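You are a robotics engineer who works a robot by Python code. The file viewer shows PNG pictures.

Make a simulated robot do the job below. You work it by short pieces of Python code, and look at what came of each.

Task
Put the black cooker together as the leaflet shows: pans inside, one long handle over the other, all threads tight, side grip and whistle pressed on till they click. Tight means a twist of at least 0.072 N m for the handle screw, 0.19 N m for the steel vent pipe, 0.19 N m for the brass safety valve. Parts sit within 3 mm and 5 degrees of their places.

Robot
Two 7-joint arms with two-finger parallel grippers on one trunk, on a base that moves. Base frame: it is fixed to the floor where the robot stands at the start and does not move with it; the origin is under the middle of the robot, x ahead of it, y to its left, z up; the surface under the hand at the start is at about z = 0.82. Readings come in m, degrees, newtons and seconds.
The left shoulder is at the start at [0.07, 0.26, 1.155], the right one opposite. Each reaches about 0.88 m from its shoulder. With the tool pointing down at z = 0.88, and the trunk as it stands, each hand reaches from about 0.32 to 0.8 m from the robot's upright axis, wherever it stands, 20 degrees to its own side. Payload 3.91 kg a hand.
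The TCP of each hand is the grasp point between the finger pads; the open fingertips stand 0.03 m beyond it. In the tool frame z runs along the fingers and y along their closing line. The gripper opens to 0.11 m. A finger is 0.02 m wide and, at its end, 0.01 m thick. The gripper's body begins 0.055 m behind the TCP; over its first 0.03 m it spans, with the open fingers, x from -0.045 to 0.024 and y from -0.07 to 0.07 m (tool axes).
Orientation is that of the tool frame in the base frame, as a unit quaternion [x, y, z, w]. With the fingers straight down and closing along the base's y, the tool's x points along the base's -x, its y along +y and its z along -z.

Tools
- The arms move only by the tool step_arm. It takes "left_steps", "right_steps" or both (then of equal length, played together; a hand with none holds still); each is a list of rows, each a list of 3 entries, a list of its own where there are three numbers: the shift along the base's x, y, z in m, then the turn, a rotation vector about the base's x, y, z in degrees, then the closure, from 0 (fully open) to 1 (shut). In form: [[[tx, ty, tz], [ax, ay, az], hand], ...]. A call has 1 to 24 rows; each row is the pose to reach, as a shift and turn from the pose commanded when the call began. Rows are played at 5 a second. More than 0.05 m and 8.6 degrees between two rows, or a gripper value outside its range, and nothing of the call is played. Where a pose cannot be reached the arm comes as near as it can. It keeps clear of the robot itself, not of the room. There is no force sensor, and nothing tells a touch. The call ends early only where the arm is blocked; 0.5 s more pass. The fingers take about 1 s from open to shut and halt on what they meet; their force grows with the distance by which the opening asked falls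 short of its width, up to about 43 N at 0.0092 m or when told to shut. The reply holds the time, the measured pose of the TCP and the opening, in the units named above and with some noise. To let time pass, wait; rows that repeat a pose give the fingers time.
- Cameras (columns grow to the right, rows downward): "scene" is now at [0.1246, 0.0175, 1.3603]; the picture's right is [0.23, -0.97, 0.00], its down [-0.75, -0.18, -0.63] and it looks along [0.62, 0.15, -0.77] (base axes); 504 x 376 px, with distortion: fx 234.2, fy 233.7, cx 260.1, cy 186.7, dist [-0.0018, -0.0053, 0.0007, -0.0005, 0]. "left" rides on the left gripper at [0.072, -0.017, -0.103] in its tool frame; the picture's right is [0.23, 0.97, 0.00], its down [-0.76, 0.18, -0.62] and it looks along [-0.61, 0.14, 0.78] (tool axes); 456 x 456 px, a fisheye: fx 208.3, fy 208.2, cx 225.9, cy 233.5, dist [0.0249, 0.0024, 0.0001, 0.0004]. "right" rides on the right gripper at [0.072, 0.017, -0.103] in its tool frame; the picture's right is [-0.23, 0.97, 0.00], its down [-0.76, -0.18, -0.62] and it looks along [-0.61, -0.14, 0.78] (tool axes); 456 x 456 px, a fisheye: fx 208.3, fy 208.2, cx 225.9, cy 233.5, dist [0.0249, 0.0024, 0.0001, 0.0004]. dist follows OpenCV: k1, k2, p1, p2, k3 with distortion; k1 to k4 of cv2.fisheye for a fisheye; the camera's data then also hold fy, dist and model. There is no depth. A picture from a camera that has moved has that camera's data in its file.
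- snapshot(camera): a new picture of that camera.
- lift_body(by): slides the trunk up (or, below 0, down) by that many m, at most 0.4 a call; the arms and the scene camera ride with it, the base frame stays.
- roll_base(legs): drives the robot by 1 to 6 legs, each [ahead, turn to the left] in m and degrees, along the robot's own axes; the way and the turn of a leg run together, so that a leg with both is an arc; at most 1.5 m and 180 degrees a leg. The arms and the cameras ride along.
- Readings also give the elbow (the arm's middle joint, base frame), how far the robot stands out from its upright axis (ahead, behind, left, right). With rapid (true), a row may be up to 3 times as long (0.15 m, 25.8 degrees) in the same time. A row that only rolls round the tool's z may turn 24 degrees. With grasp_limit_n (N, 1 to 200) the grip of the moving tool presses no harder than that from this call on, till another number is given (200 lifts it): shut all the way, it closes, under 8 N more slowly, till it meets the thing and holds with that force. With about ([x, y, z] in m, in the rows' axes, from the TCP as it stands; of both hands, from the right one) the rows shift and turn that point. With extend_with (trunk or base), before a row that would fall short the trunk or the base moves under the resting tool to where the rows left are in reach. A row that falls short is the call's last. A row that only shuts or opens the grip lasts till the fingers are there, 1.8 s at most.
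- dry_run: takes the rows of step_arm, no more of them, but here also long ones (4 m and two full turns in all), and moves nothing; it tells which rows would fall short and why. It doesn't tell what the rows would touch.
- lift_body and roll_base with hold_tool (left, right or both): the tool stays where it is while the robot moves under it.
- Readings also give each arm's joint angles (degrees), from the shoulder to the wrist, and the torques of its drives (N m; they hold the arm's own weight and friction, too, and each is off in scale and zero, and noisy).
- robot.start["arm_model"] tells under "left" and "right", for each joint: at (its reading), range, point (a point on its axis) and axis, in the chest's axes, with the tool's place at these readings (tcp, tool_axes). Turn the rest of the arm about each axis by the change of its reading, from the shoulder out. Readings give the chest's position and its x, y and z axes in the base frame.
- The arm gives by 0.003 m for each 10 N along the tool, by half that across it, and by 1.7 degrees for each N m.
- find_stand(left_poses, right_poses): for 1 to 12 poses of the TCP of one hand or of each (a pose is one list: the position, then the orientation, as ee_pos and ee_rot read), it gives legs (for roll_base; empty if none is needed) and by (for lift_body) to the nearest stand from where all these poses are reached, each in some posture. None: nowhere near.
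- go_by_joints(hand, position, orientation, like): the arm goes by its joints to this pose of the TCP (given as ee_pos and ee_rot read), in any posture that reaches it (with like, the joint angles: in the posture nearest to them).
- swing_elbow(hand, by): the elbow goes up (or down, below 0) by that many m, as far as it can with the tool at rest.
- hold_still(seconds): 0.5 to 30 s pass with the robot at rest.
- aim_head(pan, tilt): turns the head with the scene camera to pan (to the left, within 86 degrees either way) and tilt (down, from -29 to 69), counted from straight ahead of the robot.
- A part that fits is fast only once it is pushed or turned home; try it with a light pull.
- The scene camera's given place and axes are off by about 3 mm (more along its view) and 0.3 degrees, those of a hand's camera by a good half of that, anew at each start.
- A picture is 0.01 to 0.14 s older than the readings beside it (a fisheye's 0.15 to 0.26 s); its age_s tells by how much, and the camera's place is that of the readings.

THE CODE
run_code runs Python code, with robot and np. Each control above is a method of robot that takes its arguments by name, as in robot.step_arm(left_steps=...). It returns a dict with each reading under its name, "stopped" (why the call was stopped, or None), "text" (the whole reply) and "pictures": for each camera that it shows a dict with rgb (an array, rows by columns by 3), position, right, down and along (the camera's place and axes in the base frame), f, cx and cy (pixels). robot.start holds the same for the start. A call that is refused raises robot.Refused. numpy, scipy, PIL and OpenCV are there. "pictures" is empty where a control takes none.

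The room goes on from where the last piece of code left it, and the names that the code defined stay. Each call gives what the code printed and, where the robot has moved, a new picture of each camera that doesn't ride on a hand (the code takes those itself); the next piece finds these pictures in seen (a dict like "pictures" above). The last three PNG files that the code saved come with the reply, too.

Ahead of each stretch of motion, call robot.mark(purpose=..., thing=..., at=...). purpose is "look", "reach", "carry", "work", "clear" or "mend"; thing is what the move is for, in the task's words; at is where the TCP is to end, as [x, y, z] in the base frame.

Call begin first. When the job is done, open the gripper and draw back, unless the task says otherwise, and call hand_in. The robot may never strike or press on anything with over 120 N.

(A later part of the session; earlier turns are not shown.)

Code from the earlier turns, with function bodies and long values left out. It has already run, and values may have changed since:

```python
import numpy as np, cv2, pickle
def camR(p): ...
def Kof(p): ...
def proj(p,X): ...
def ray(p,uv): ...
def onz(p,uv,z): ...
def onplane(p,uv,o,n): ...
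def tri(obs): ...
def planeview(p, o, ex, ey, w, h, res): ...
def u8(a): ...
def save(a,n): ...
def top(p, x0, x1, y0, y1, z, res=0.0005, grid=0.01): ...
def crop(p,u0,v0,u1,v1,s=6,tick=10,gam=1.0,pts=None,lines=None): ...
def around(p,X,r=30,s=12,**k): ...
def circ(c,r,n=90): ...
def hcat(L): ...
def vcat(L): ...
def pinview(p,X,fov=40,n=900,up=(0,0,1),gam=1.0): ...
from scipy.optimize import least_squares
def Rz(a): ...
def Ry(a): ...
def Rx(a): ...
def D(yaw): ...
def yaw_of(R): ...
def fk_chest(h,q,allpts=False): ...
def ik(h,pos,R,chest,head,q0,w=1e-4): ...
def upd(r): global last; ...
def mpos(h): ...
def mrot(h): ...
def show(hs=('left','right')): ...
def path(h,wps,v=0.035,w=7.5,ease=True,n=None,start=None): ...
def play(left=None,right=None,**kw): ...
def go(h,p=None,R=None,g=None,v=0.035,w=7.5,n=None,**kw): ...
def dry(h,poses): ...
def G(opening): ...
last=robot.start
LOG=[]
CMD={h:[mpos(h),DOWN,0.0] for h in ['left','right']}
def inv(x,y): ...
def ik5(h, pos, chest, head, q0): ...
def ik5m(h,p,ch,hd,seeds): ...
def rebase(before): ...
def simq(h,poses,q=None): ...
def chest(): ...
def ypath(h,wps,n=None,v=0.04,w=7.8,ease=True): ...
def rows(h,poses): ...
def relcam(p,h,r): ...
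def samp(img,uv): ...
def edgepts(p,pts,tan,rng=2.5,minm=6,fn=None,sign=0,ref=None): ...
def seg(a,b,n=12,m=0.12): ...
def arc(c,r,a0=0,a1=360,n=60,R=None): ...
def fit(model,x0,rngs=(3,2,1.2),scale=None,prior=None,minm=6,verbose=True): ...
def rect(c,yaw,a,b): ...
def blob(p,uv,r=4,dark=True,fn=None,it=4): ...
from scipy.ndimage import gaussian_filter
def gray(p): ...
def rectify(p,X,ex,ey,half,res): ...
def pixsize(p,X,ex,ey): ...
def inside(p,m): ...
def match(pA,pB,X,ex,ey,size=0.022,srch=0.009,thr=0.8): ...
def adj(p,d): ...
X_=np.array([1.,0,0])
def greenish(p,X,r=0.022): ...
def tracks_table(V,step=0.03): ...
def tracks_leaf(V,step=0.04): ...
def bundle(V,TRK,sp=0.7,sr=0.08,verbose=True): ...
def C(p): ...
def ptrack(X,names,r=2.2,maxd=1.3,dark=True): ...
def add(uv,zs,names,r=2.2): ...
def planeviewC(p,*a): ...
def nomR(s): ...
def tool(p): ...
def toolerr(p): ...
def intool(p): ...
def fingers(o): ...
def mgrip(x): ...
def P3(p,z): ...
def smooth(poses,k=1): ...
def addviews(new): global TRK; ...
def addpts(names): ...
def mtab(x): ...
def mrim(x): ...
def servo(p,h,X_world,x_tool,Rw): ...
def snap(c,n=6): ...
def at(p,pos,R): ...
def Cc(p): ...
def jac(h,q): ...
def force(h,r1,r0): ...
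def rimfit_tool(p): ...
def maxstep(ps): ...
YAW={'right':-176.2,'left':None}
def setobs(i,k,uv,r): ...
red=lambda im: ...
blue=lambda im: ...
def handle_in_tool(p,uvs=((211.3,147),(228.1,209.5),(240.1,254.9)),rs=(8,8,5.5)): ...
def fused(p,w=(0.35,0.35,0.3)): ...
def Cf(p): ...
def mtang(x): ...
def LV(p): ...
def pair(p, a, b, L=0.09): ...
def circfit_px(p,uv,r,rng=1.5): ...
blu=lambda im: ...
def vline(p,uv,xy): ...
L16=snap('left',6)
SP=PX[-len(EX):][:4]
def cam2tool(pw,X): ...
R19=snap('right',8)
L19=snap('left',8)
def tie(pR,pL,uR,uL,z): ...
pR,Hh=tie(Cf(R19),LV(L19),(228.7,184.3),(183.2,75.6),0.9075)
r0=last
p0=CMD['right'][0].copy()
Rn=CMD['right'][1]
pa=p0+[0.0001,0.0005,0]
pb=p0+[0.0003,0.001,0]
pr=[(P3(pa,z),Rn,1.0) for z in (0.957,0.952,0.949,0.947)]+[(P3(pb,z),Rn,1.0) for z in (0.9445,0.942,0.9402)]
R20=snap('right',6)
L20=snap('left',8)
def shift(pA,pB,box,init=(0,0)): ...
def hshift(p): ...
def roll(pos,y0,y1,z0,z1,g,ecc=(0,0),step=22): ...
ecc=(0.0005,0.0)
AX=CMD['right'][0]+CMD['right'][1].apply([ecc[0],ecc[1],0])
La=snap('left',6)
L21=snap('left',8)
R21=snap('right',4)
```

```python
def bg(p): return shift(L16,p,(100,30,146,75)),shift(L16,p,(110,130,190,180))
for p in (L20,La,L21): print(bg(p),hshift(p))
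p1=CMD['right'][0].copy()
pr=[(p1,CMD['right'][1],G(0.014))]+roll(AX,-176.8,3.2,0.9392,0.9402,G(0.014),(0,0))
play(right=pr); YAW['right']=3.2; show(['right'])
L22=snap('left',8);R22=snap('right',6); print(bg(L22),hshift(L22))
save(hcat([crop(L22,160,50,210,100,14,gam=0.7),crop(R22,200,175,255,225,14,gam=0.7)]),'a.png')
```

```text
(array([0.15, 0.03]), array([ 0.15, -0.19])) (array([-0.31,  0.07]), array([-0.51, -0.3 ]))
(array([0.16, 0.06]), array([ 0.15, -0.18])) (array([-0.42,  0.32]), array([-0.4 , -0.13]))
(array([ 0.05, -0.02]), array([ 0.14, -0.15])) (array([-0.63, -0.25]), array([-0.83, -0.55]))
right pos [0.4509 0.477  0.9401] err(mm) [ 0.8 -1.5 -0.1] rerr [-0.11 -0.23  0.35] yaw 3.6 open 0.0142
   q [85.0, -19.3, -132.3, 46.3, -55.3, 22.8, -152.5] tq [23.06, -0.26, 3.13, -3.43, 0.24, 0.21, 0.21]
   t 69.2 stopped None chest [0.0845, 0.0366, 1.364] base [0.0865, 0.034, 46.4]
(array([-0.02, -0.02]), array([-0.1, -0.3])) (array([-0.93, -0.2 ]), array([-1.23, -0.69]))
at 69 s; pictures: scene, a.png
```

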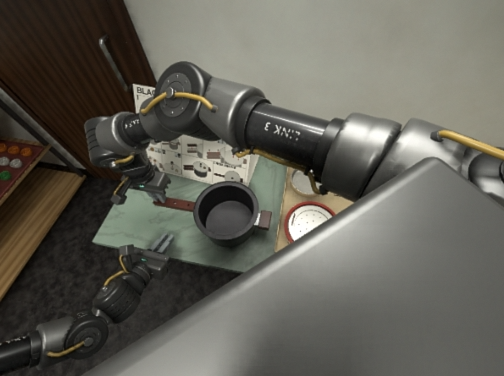

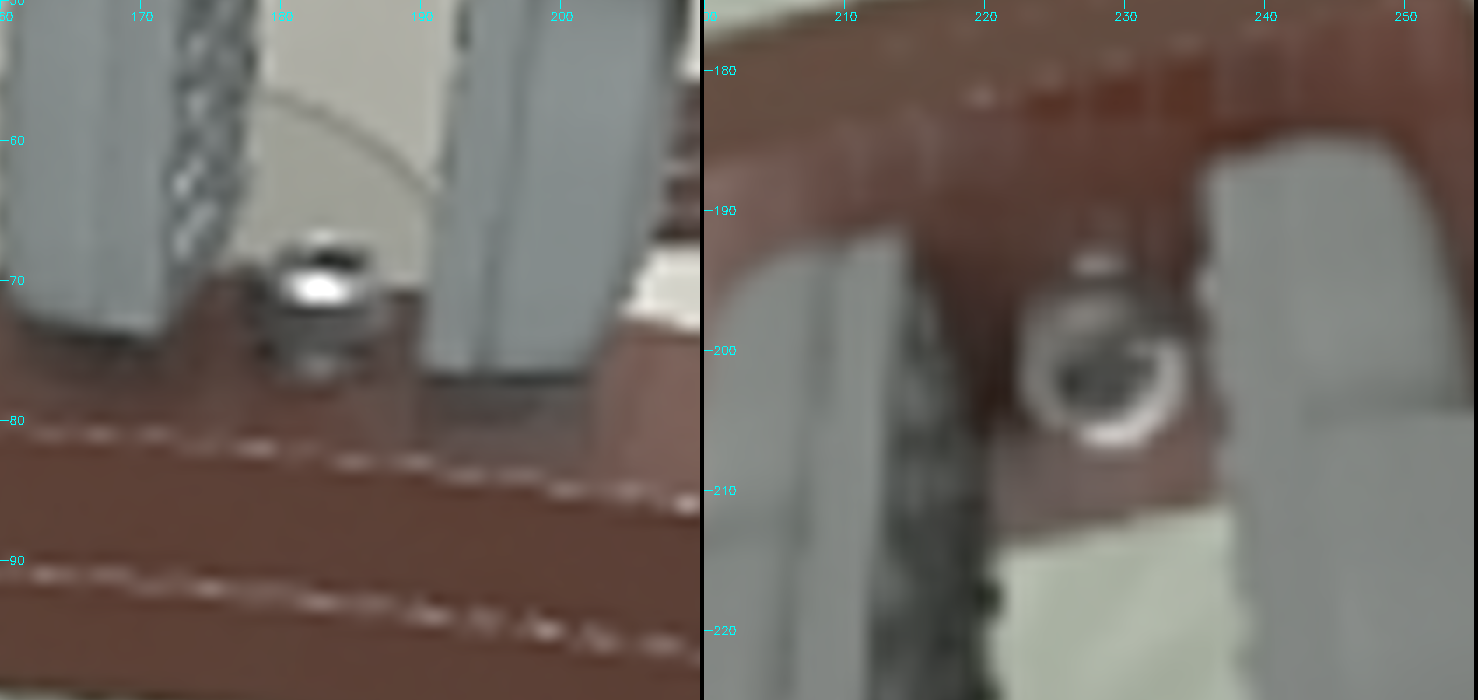

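```python
def tipz(p,uv=((170,None),)):
    pass
pR=Cf(R22); 
X,e=tri([(pR,(228.6,201.9)),(LV(L22),(183,68.3))]); print(X,e,(cam2tool(pR,X)*1e3).round(2))
print('tips',onplane(LV(L22),[(170,74.0),(193,76.6)],[0.4413,0,0],X_).round(4), 'head', vline(LV(L22),(183,68.3),Hh+[0,0.001,0]).round(4))
print(onz(intool(R22),(228.6,201.9),0.027+0.912-0.9143)*1e3)
for y in (-300,-320,-335): print(y,dry('right',roll(AX,3.2,y,0.9382,0.937,1.0)))
```

```text
[0.45128509 0.4779765  0.91408993] [0.0, 0.0] [-0.95  0.4  26.63]
tips [[0.4413 0.4862 0.9116]
 [0.4413 0.4669 0.9119]] head [0.4504 0.4778 0.9145]
[ 0.1344013   0.60793581 24.7       ]
-300 every row is in reach
-320 every row is in reach
-335 every row is in reach
at 69 s; pictures: scene
```

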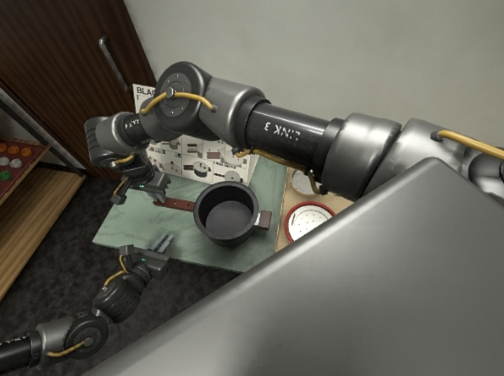

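```python
AX=CMD['right'][0]+CMD['right'][1].apply([-0.0003,0.0005,0])
def stroke(AX,y0,y1,z0,z1,lim=22,ecc=(0,0)):
    R0_=D(y0); p=P3(AX,z0)
    pr=[(p,R0_,G(0.012)),(p,R0_,1.0),(p,R0_,1.0)]+roll(AX,y0,y1,z0,z1,1.0,ecc)
    play(right=pr,grasp_limit_n=lim); YAW['right']=y1
    print('stroke end',mpos('right'),'yaw err %.2f'%((yaw_of(mrot('right'))-y1+180)%360-180),'open',last['right_opening'],'q',last['right_joint angles'],'tq',last['right_joint torques'])
def back(AX,y0,y1,z0,z1,o=0.014):
    pr=[(CMD['right'][0].copy(),CMD['right'][1],G(o))]+roll(AX,y0,y1,z0,z1,G(o),step=23.5)
    play(right=pr); YAW['right']=y1
    print('back',mpos('right'),'tq7',last['right_joint torques'][6])
stroke(AX,3.2,-320,0.9382,0.937)
La=snap('left',6); print(hshift(La))
back(AX,-320,3.2,0.9385,0.9385)
L23=snap('left',8);R23=snap('right',6); print(bg(L23),hshift(L23))
save(hcat([crop(La,160,50,210,100,10,gam=0.7),crop(L23,160,50,210,100,10,gam=0.7),crop(R23,200,175,255,225,10,gam=0.7)]),'a.png')
```

```text
stroke end [0.4506 0.4786 0.9366] yaw err -0.12 open 0.0083 q [73.5, -18.6, -94.8, 27.0, -76.0, -7.8, 141.7] tq [21.91, -1.52, 2.71, 0.25, -0.4, 0.34, 0.21]
(array([-1.1 ,  0.13]), array([-0.88, -0.34]))
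back [0.4512 0.4783 0.9383] tq7 0.25
(array([0.23, 0.12]), array([ 0.27, -0.11])) (array([-1.01,  0.28]), array([-0.9 , -0.32]))
at 77 s; pictures: scene, a.png
```

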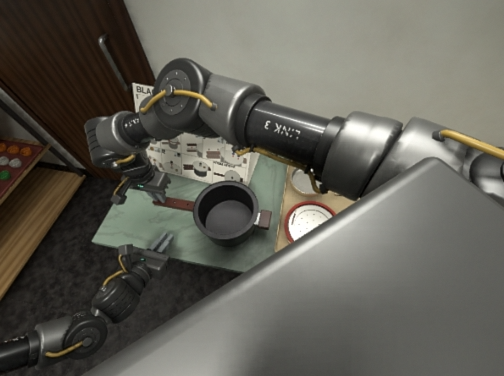

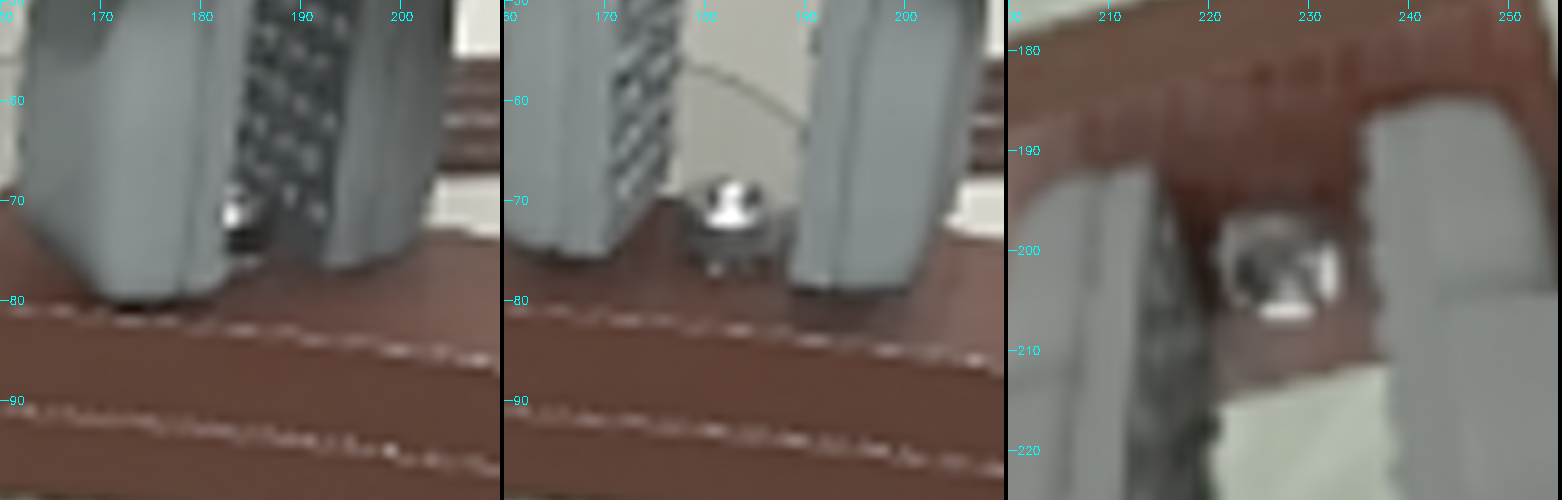

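```python
print(dry('right',roll(AX,3.2,-345,0.9378,0.937,1.0)))
stroke(AX,3.2,-345,0.9378,0.937); La=snap('left',6); print(hshift(La))
back(AX,-345,15,0.9374,0.9372); Lb=snap('left',6);Rb=snap('right',4)
stroke(AX,15,-345,0.937,0.9363); Lc=snap('left',6); print(hshift(Lc)); Rc=snap('right',4)
save(vcat([hcat([crop(p,160,55,210,90,10,gam=0.7) for p in (La,Lb,Lc)]),hcat([crop(p,200,180,255,220,10,gam=0.7) for p in (Rb,Rc)])]),'a.png')
```

```text
every row is in reach
stroke end [0.4522 0.4791 0.9374] yaw err -0.18 open 0.0079 q [66.6, -18.0, -57.2, 20.4, -78.5, -44.0, 148.5] tq [22.12, -4.18, 2.31, 4.18, 0.04, 0.41, 0.24]
(array([-1.26, -0.1 ]), array([-1.34, -0.53]))
back [0.4508 0.4773 0.9368] tq7 0.21
stroke end [0.4514 0.4787 0.9373] yaw err -0.18 open 0.0077 q [65.5, -17.8, -53.0, 20.8, -78.0, -48.6, 146.6] tq [23.39, -3.74, 2.22, 3.97, 0.11, 0.15, 0.2]
(array([-0.81,  0.03]), array([-0.91, -0.42]))
at 92 s; pictures: scene, a.png
```

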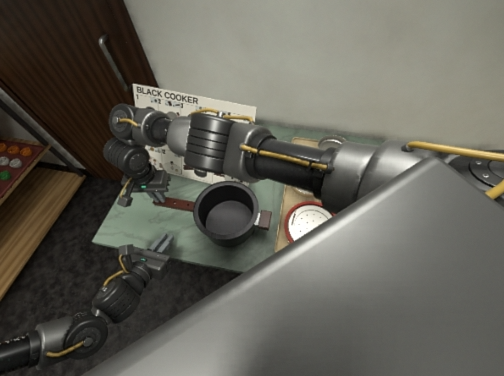

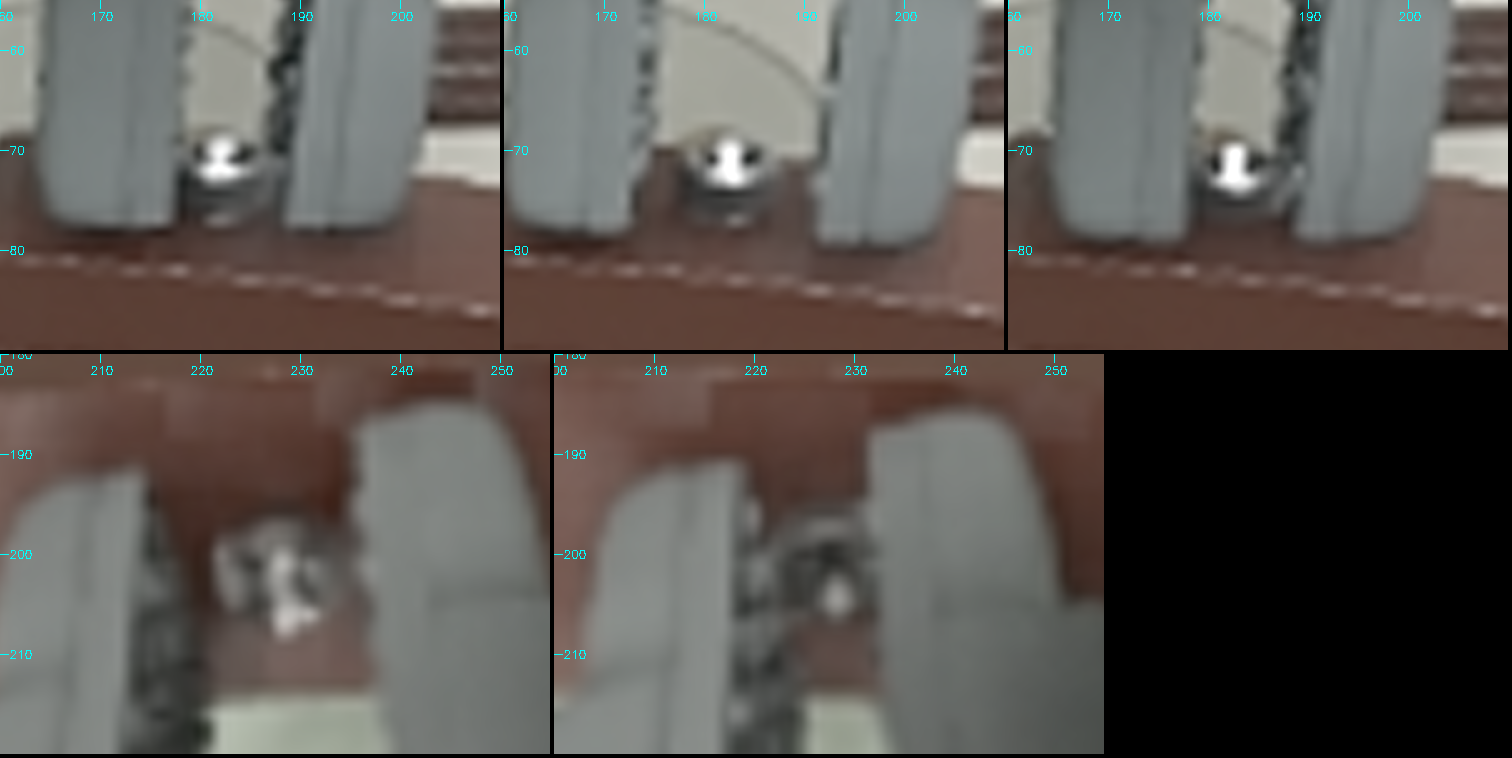

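```python
back(AX,-345,15,0.937,0.937); Lb=snap('left',6);Rb=snap('right',4)
stroke(AX,15,-345,0.9367,0.9363); Lc=snap('left',6); print(hshift(Lc)); Rc=snap('right',4)
save(vcat([hcat([crop(p,160,55,210,90,14,gam=0.7) for p in (Lb,Lc)]),hcat([crop(p,200,180,255,220,12,gam=0.7) for p in (Rb,Rc)])]),'a.png')
```

```text
back [0.4511 0.4789 0.9361] tq7 0.23
stroke end [0.4519 0.4781 0.9367] yaw err -0.07 open 0.0077 q [66.2, -17.9, -54.2, 20.3, -78.4, -46.7, 147.1] tq [22.83, -3.62, 2.23, 4.53, 0.28, 0.34, 0.27]
(array([-1.26, -0.29]), array([-1.43, -0.68]))
at 101 s; pictures: scene, a.png
```

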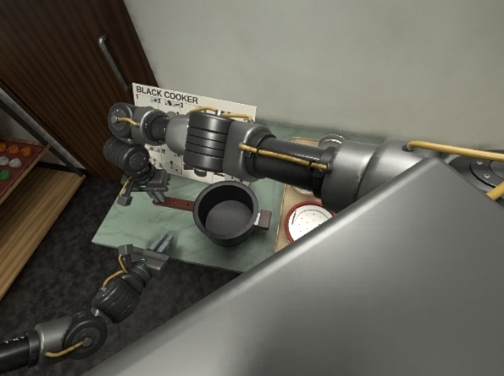

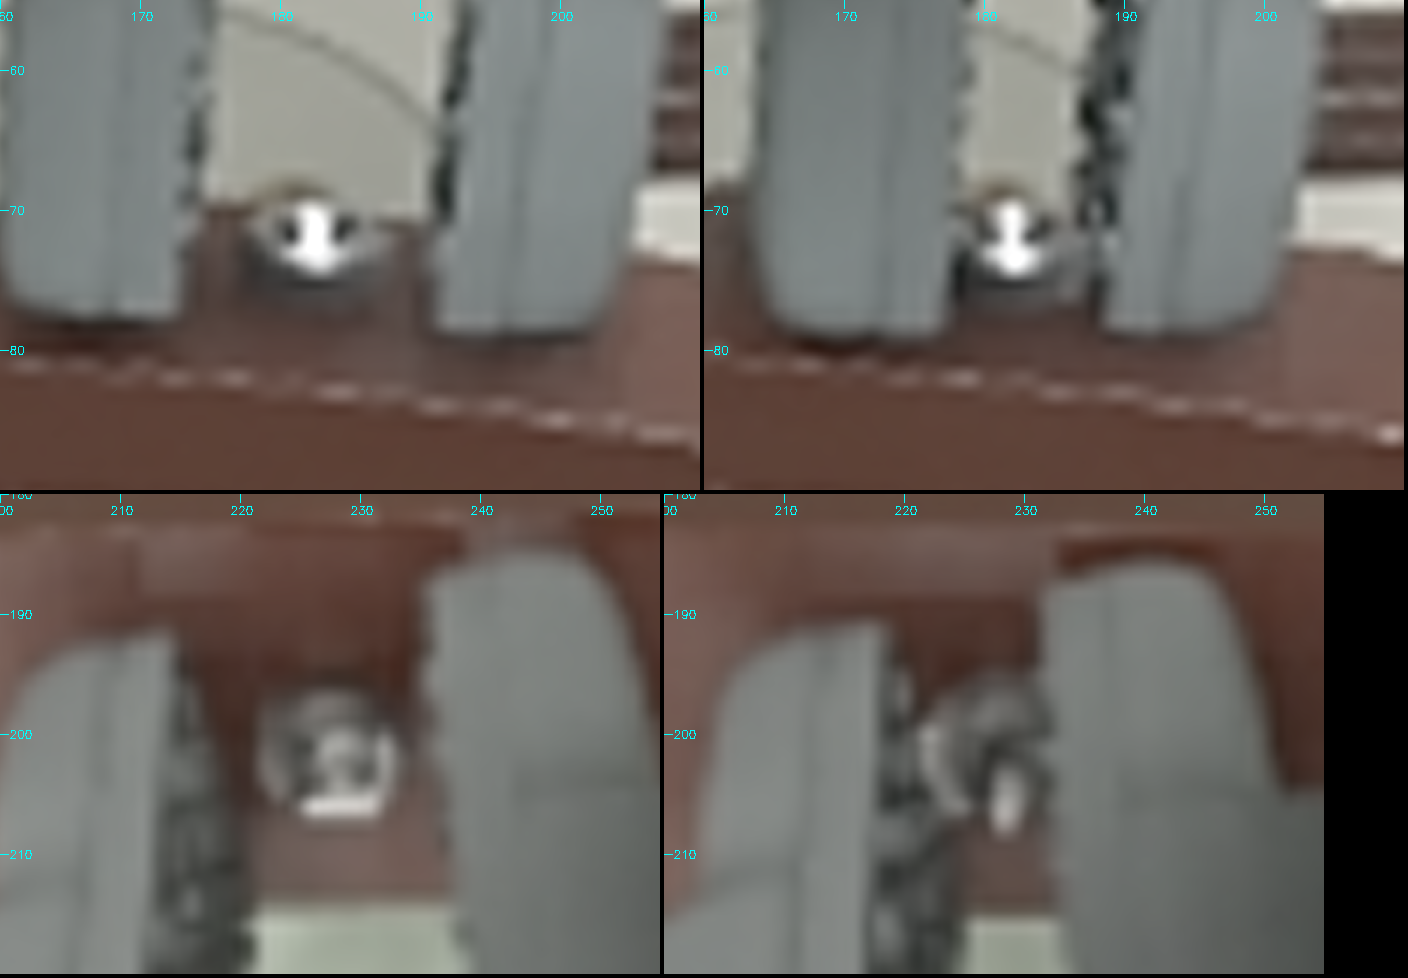

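```python
back(AX,-345,15,0.937,0.937); Lb=snap('left',6);Rb=snap('right',4)
stroke(AX,15,-345,0.9366,0.9362); Lc=snap('left',6); print(hshift(Lc)); Rc=snap('right',4)
save(vcat([hcat([crop(p,160,55,210,90,14,gam=0.7) for p in (Lb,Lc)]),hcat([crop(p,200,180,255,220,12,gam=0.7) for p in (Rb,Rc)])]),'a.png')
```

```text
back [0.4506 0.4788 0.9367] tq7 0.23
stroke end [0.4506 0.4791 0.9362] yaw err -0.30 open 0.0077 q [65.7, -18.0, -53.5, 20.2, -77.9, -47.9, 146.6] tq [22.31, -3.72, 2.32, 4.47, 0.21, 0.13, 0.32]
(array([-0.71, -0.28]), array([-1.15, -0.63]))
at 110 s; pictures: scene, a.png
```

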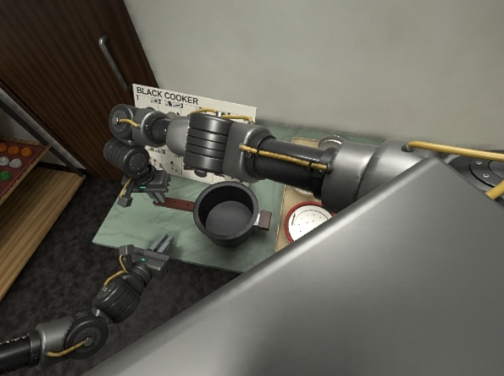

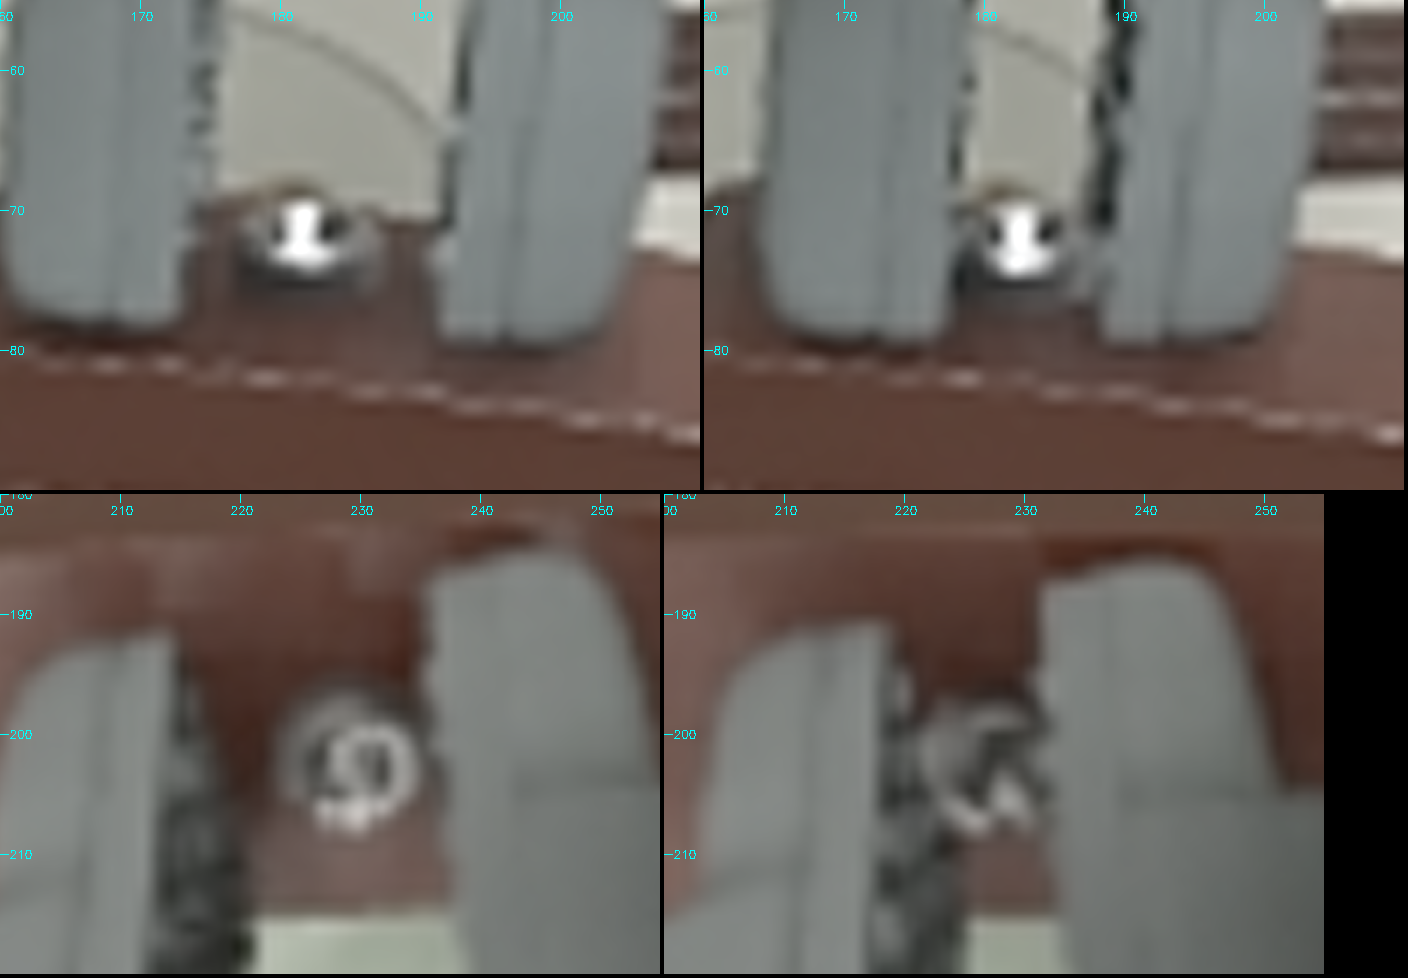

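```python
for y0,y1 in ((-345,-355),(-355,-365)):
    play(right=roll(AX,y0,y1,0.9362,0.9362,1.0,step=5),grasp_limit_n=40); YAW['right']=y1
    print(mpos('right'),'yaw err %.2f'%((yaw_of(mrot('right'))-y1+180)%360-180),last['right_opening'],last['right_joint angles'],last['right_joint torques'])
Ld=snap('left',8); Rd=snap('right',6); print(hshift(Ld))
save(vcat([hcat([crop(p,170,60,195,85,24,gam=0.8) for p in (Lc,Ld)]),hcat([crop(p,215,190,240,215,24,gam=0.7) for p in (Rc,Rd)])]),'a.png')
```

```text
[0.4507 0.4789 0.9362] yaw err -0.07 0.0077 [64.7, -17.2, -51.8, 22.6, -78.5, -49.6, 156.9] [22.72, -3.58, 2.48, 3.79, 0.11, -0.11, 0.31]
[0.4508 0.479  0.9362] yaw err -0.16 0.0077 [62.8, -17.2, -43.6, 23.3, -77.9, -58.2, 163.5] [22.5, -4.05, 1.24, 4.42, -0.36, 0.49, 0.26]
(array([-0.84, -0.26]), array([-1.19, -0.59]))
at 111 s; pictures: scene, a.png
```

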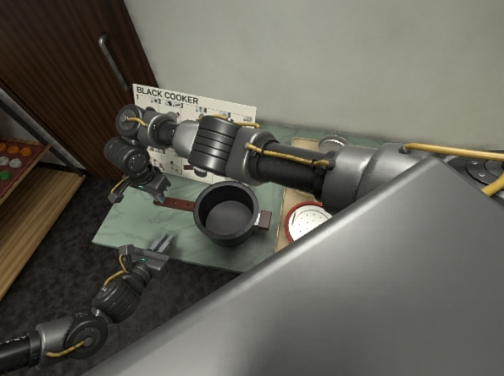

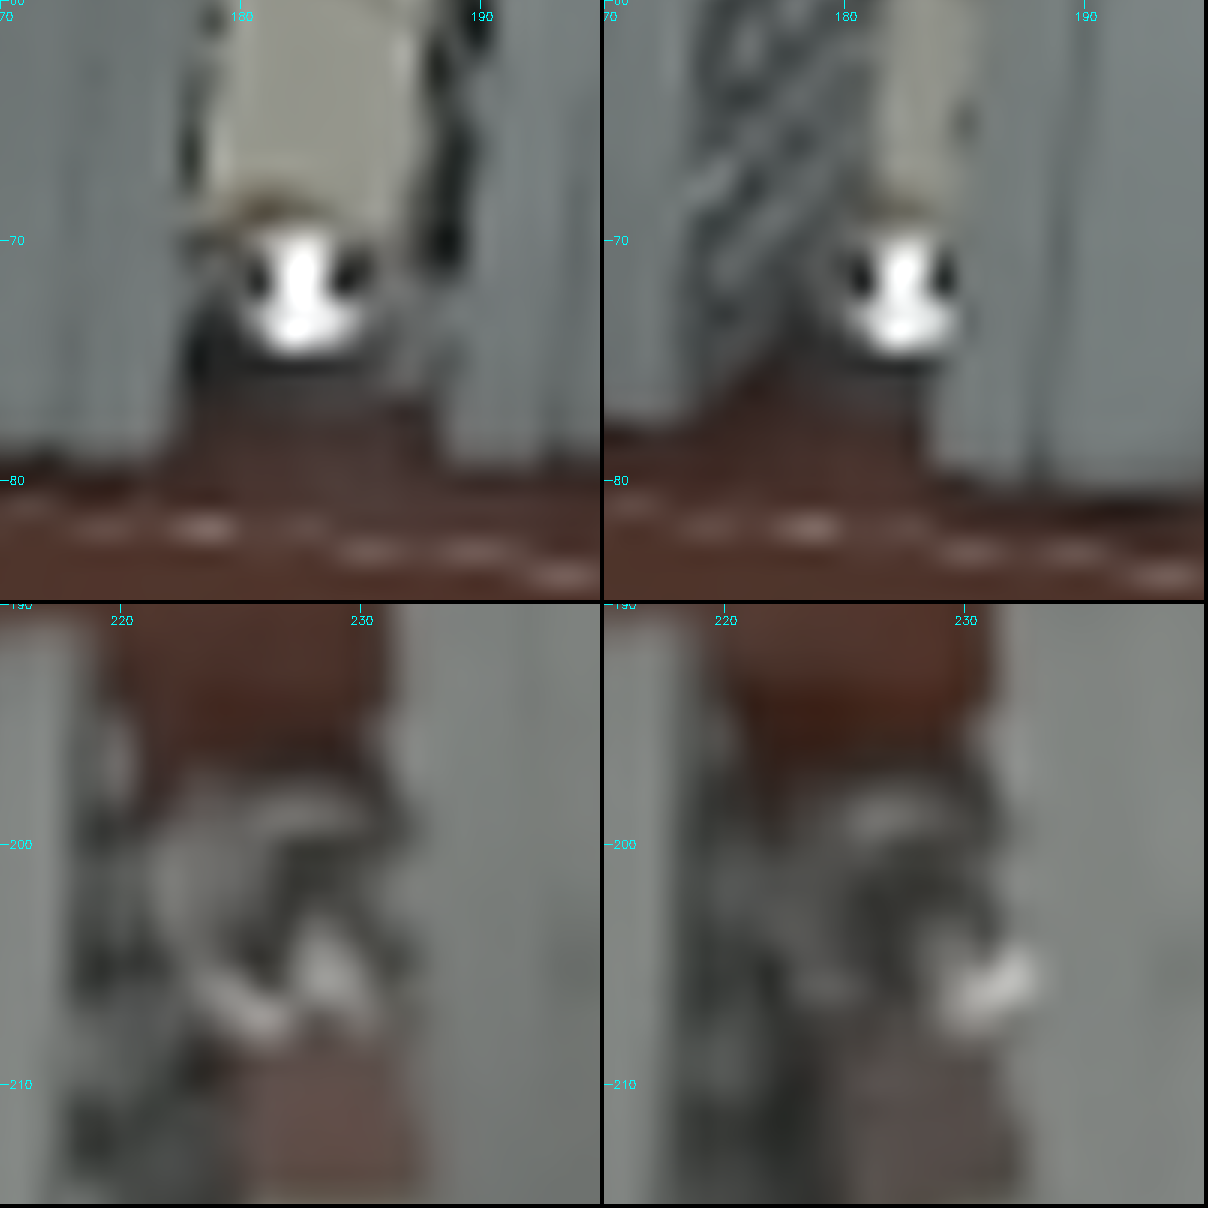

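```python
back(AX,-365,-170,0.9368,0.9366)
Le=snap('left',8); Re=snap('right',6); b0=last['right_joint torques'][6]
print(onz(intool(Re),circfit_px(Re,(228,202),6,1.2)[0],0.0255)*1e3)
save(hcat([crop(Le,165,60,200,85,20,gam=0.8),crop(Re,212,188,242,213,20,gam=0.7)]),'a.png')
```

```text
back [0.4507 0.4786 0.9371] tq7 0.23
[ 0.37552286  0.59236598 25.5       ]
at 114 s; pictures: scene, a.png
```

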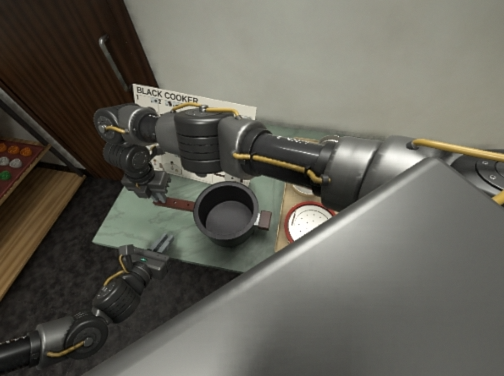

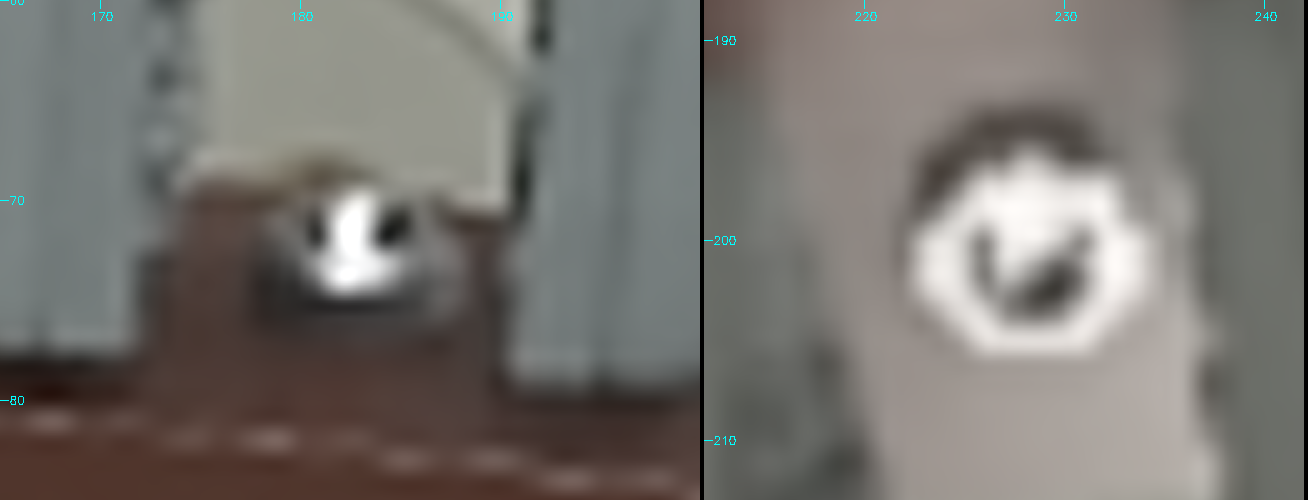

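```python
A2=CMD['right'][0]+CMD['right'][1].apply([0,0.0005,0]); z=0.9358
play(right=[(P3(A2,z),D(-170),G(0.012)),(P3(A2,z),D(-170),1.0),(P3(A2,z),D(-170),1.0),(P3(A2,z),D(-171),1.0)],grasp_limit_n=200)
print(mpos('right'),last['right_opening'],last['right_joint angles'],last['right_joint torques'])
for y in (-174,-180):
    play(right=[(P3(A2,z),D(y),1.0)]); YAW['right']=y
    print(mpos('right'),'yaw err %.2f'%((yaw_of(mrot('right'))-y+180)%360-180),last['right_opening'],last['right_joint angles'],last['right_joint torques'])
Lf=snap('left',8); Rf=snap('right',6); print(hshift(Lf))
save(hcat([crop(Lf,165,60,200,85,20,gam=0.8),crop(Rf,212,188,242,213,20,gam=0.7)]),'a.png')
```

```text
[0.4508 0.4776 0.9357] 0.0077 [69.8, -19.0, -73.9, 20.3, -78.4, -27.5, -19.1] [23.15, -3.64, 2.79, 2.23, 0.37, 0.07, 0.39]
[0.4508 0.4776 0.9357] yaw err 0.07 0.0077 [69.7, -19.0, -73.3, 20.0, -78.4, -28.0, -16.5] [22.99, -3.75, 2.8, 2.18, 0.42, 0.13, 0.34]
[0.4507 0.4777 0.9357] yaw err 0.23 0.0077 [69.5, -18.8, -72.1, 20.3, -78.6, -29.3, -10.8] [22.36, -2.72, 2.58, 2.06, -0.22, -0.01, 0.26]
(array([-0.81, -0.22]), array([-1.19, -0.59]))
at 117 s; pictures: scene, a.png
```

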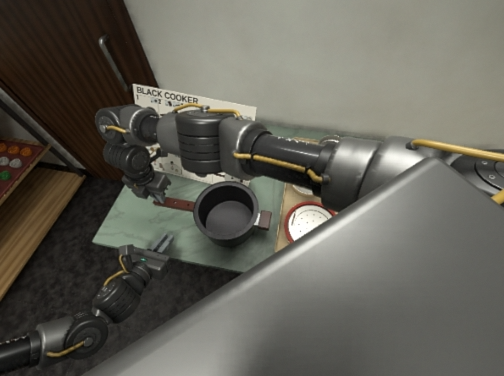

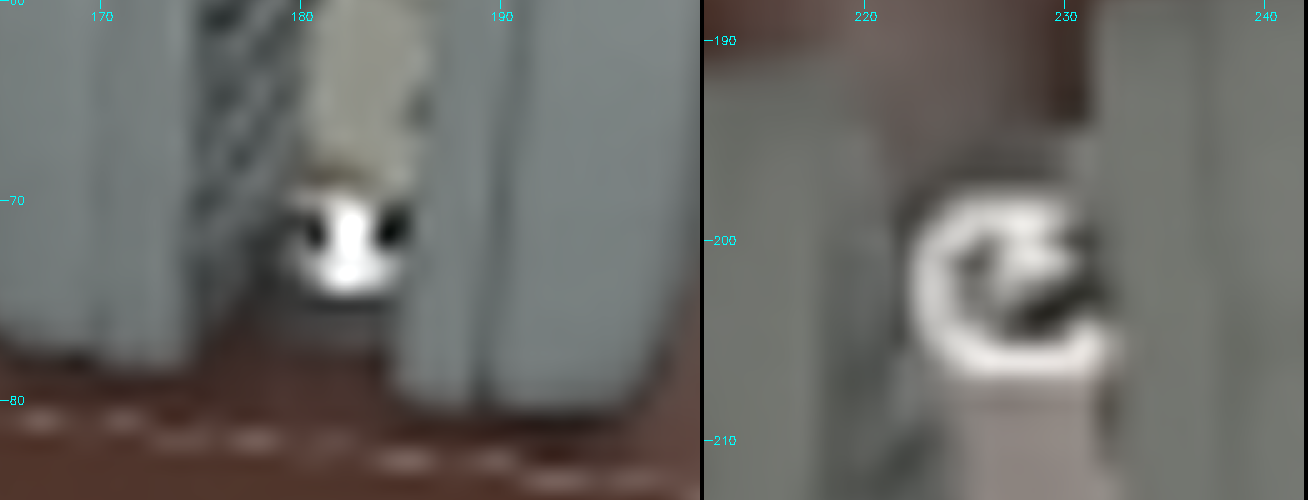

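```python
for y in (-180.7,-181.4):
    play(right=[(P3(A2,z),D(y),1.0)]); YAW['right']=y
    print(mpos('right'),'yaw err %.2f'%((yaw_of(mrot('right'))-y+180)%360-180),last['right_opening'],last['right_joint angles'],last['right_joint torques'])
Lg=snap('left',10)
save(hcat([crop(p,172,63,194,81,22,gam=1.0) for p in (Le,Lf,Lg)]),'a.png')
```

```text
[0.4498 0.4781 0.9363] yaw err 0.01 0.0074 [69.3, -18.5, -71.9, 21.1, -78.7, -29.5, -9.7] [21.19, -2.11, 2.43, 2.05, -0.24, -0.03, 0.27]
[0.4498 0.478  0.9363] yaw err 0.25 0.0074 [69.2, -18.3, -71.8, 21.7, -78.8, -29.7, -8.9] [21.13, -1.77, 2.28, 1.82, -0.31, -0.16, 0.26]
at 118 s; pictures: scene, a.png
```

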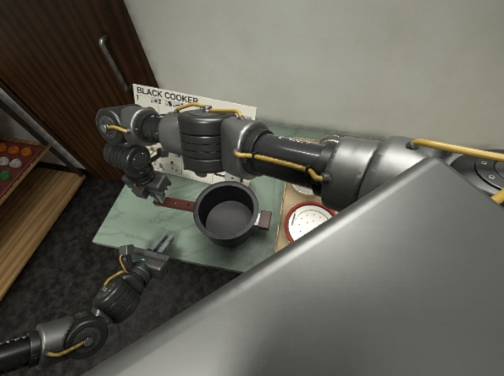

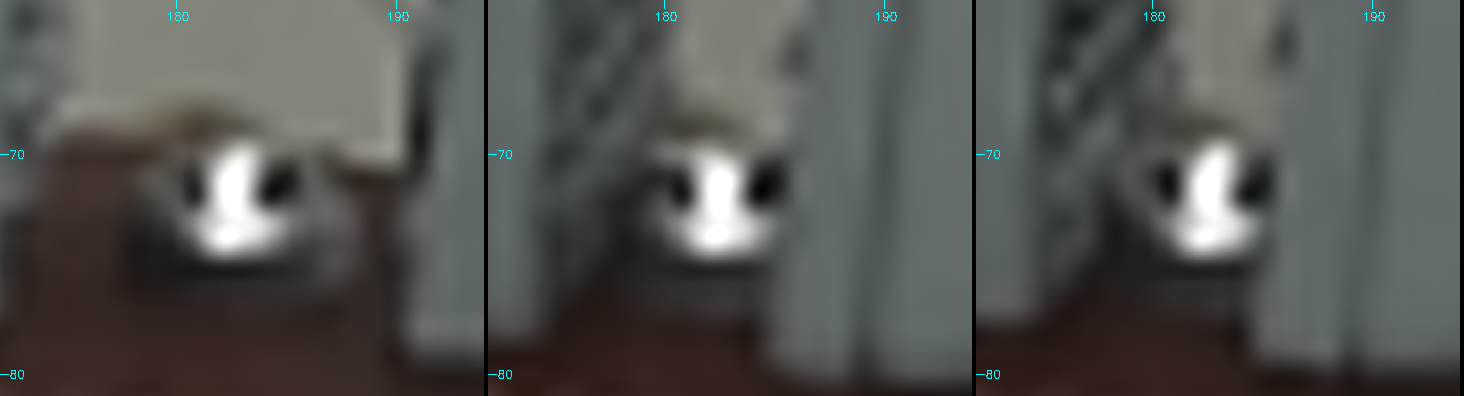

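```python
robot.mark(purpose='mend',thing='handle screw',at=[0.4505,0.478,0.934])
play(right=[(P3(A2,0.9358),D(-181.4),G(0.013)),(P3(A2,0.935),D(-176),G(0.013)),(P3(A2,0.9342),D(-170),G(0.013))]); YAW['right']=-170
print(mpos('right'),last['right_opening'],last['right_joint angles'],last['right_joint torques'])
Lh=snap('left',8); print(hshift(Lh))
def gap(p,uv,x=0.4405):
    return onplane(LV(p),uv,[x,0,0],X_)
save(hcat([crop(p,158,60,208,90,14,gam=0.7) for p in (Lf,Lh)]),'a.png')
```

```text
[0.4505 0.4785 0.9357] 0.013 [69.7, -18.9, -73.9, 20.4, -78.4, -27.2, -19.8] [20.91, -1.14, 1.52, 1.63, -0.08, -0.2, 0.16]
(array([-0.48, -0.18]), array([-1.26, -0.61]))
at 119 s; pictures: scene, a.png
```

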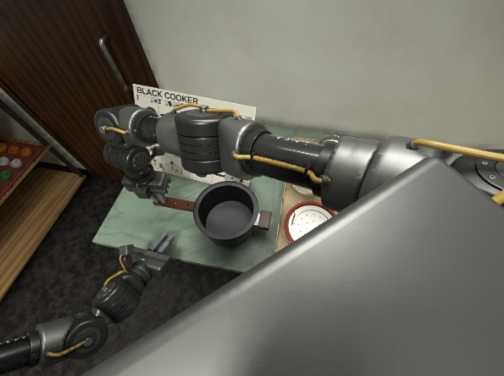

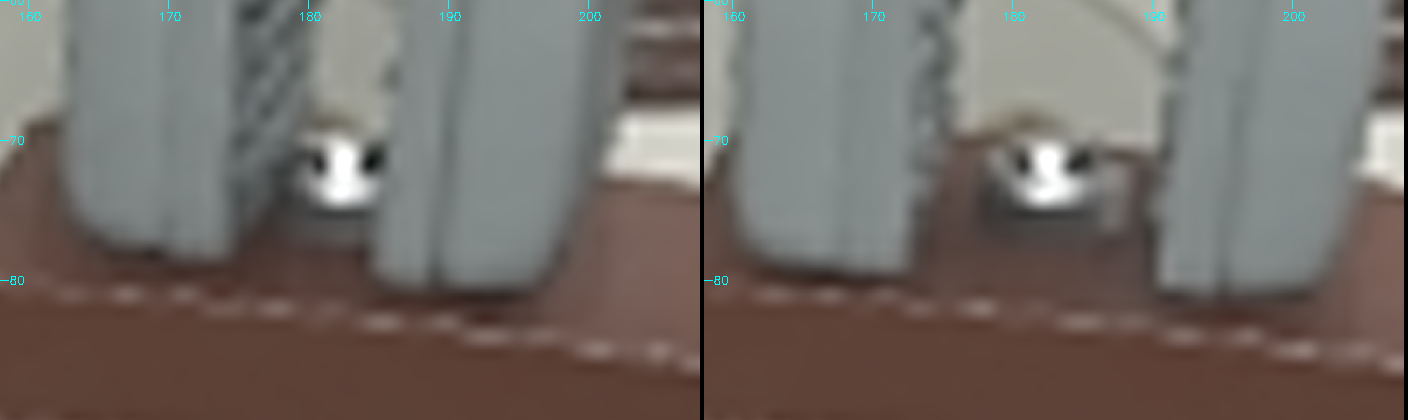

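```python
for r in LOG[-8:]: print(r['right_ee_pos'],r['right_opening'],r['right_joint torques'])
robot.mark(purpose='work',thing='handle screw',at=[0.4505,0.478,0.9355])
z=0.9355
play(right=[(P3(A2,z),D(-170),G(0.012)),(P3(A2,z),D(-170),1.0),(P3(A2,z),D(-170),1.0)]+[(P3(A2,z),D(y),1.0) for y in (-173,-180,-190,-198,-202,-203)]); YAW['right']=-203
print(mpos('right'),last['right_opening'],last['right_joint angles'],last['right_joint torques'])
Li=snap('left',8); print(hshift(Li))
save(hcat([crop(p,158,60,208,90,14,gam=0.7) for p in (Lh,Li)]),'a.png')
```

```text
[0.4508, 0.479, 0.9362] 0.0077 [22.5, -4.05, 1.24, 4.42, -0.36, 0.49, 0.26]
[0.4507, 0.4786, 0.9371] 0.0139 [23.08, -3.47, 2.88, 2.47, 0.13, 0.11, 0.23]
[0.4508, 0.4776, 0.9357] 0.0077 [23.15, -3.64, 2.79, 2.23, 0.37, 0.07, 0.39]
[0.4508, 0.4776, 0.9357] 0.0077 [22.99, -3.75, 2.8, 2.18, 0.42, 0.13, 0.34]
[0.4507, 0.4777, 0.9357] 0.0077 [22.36, -2.72, 2.58, 2.06, -0.22, -0.01, 0.26]
[0.4498, 0.4781, 0.9363] 0.0074 [21.19, -2.11, 2.43, 2.05, -0.24, -0.03, 0.27]
[0.4498, 0.478, 0.9363] 0.0074 [21.13, -1.77, 2.28, 1.82, -0.31, -0.16, 0.26]
[0.4505, 0.4785, 0.9357] 0.013 [20.91, -1.14, 1.52, 1.63, -0.08, -0.2, 0.16]
[0.4503 0.4783 0.9354] 0.0077 [68.2, -17.6, -67.5, 22.6, -79.1, -34.2, 11.3] [21.22, -2.93, 2.78, 2.73, -0.55, 0.18, 0.35]
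(array([ 0.54, -0.83]), array([-0.57, -0.75]))
at 121 s; pictures: scene, a.png
```

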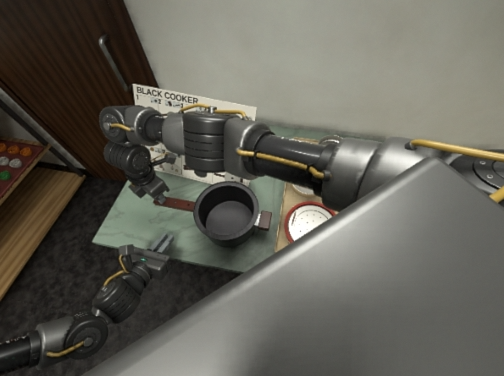

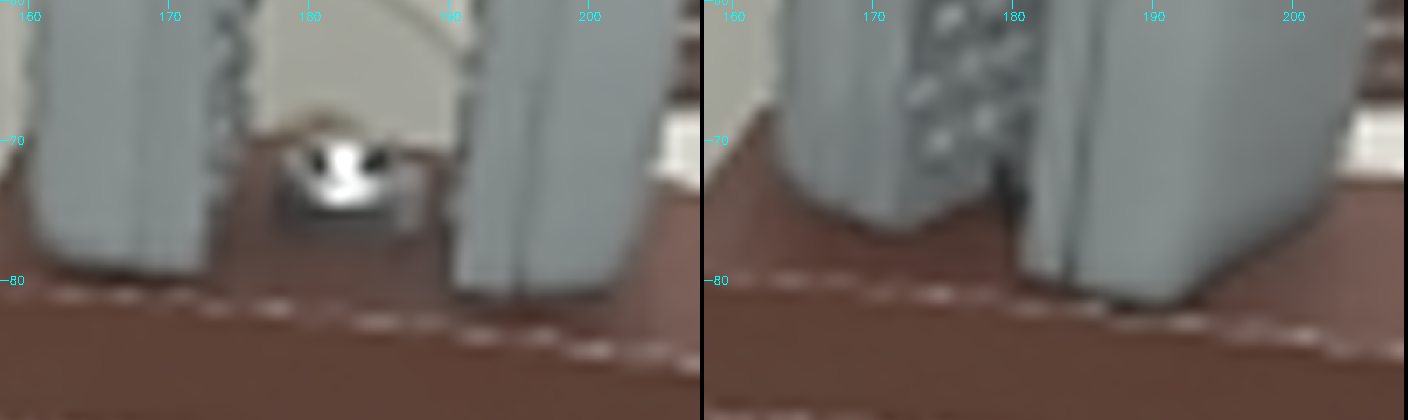

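```python
def to_screw(i,yaw=-176.5,zsafe=0.99):
    p0,R0_=CMD['right'][0].copy(),CMD['right'][1]; y0=YAW['right']
    pr0=[(p0,R0_,G(0.014))]
    sp=SP[i]+[-0.0008,0.0018,0]
    f=lambda t:y0+t*(yaw-y0)
    W=[(P3(p0,zsafe-0.01),D(f(0.06)),G(0.016)),([0.475,0.29,zsafe+0.015],D(f(0.3)),G(0.016)),([0.66,0.0,zsafe],D(f(0.72)),G(0.016)),(P3(sp,0.925),D(yaw),G(0.016)),(P3(sp,0.892),D(yaw),G(0.016))]
    pr=pr0+smooth(path('right',W,n=23 if abs(yaw-y0)>100 else 21,start=pr0[-1],w=8.0,v=0.042))
    print(maxstep(pr)); robot.mark(purpose='reach',thing='handle screw',at=[float(SP[i][0]),float(SP[i][1]),0.87])
    play(right=pr); YAW['right']=yaw; show(['right'])
to_screw(1)
R24=snap('right',8);L24=snap('left',8); print(toolerr(R24),hshift(L24))
save(crop(intool(R24),180,110,280,220,9,gam=0.8,pts=[[0,0,0.047]]),'a.png'); save(crop(L24,140,55,330,135,7.5,gam=0.8),'b.png')
```

```text
(np.float64(0.043), 1.4)
right pos [ 0.8194 -0.1568  0.8915] err(mm) [-0.4 -1.5 -0.5] rerr [-0.23 -0.01  0.17] yaw -176.3 open 0.0155
   q [78.3, 72.9, -124.1, 73.7, -45.4, 8.0, -42.1] tq [12.64, 5.74, 4.82, -1.76, 0.19, 0.09, 0.28]
   t 127.1 stopped None chest [0.0845, 0.0362, 1.3604] base [0.0865, 0.034, 46.4]
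(array([-0.81, -1.24, -0.68]), array([-0.16,  0.12,  0.06])) (array([-0.12, -0.73]), array([-0.77, -0.7 ]))
at 127 s; pictures: scene, a.png, b.png
```

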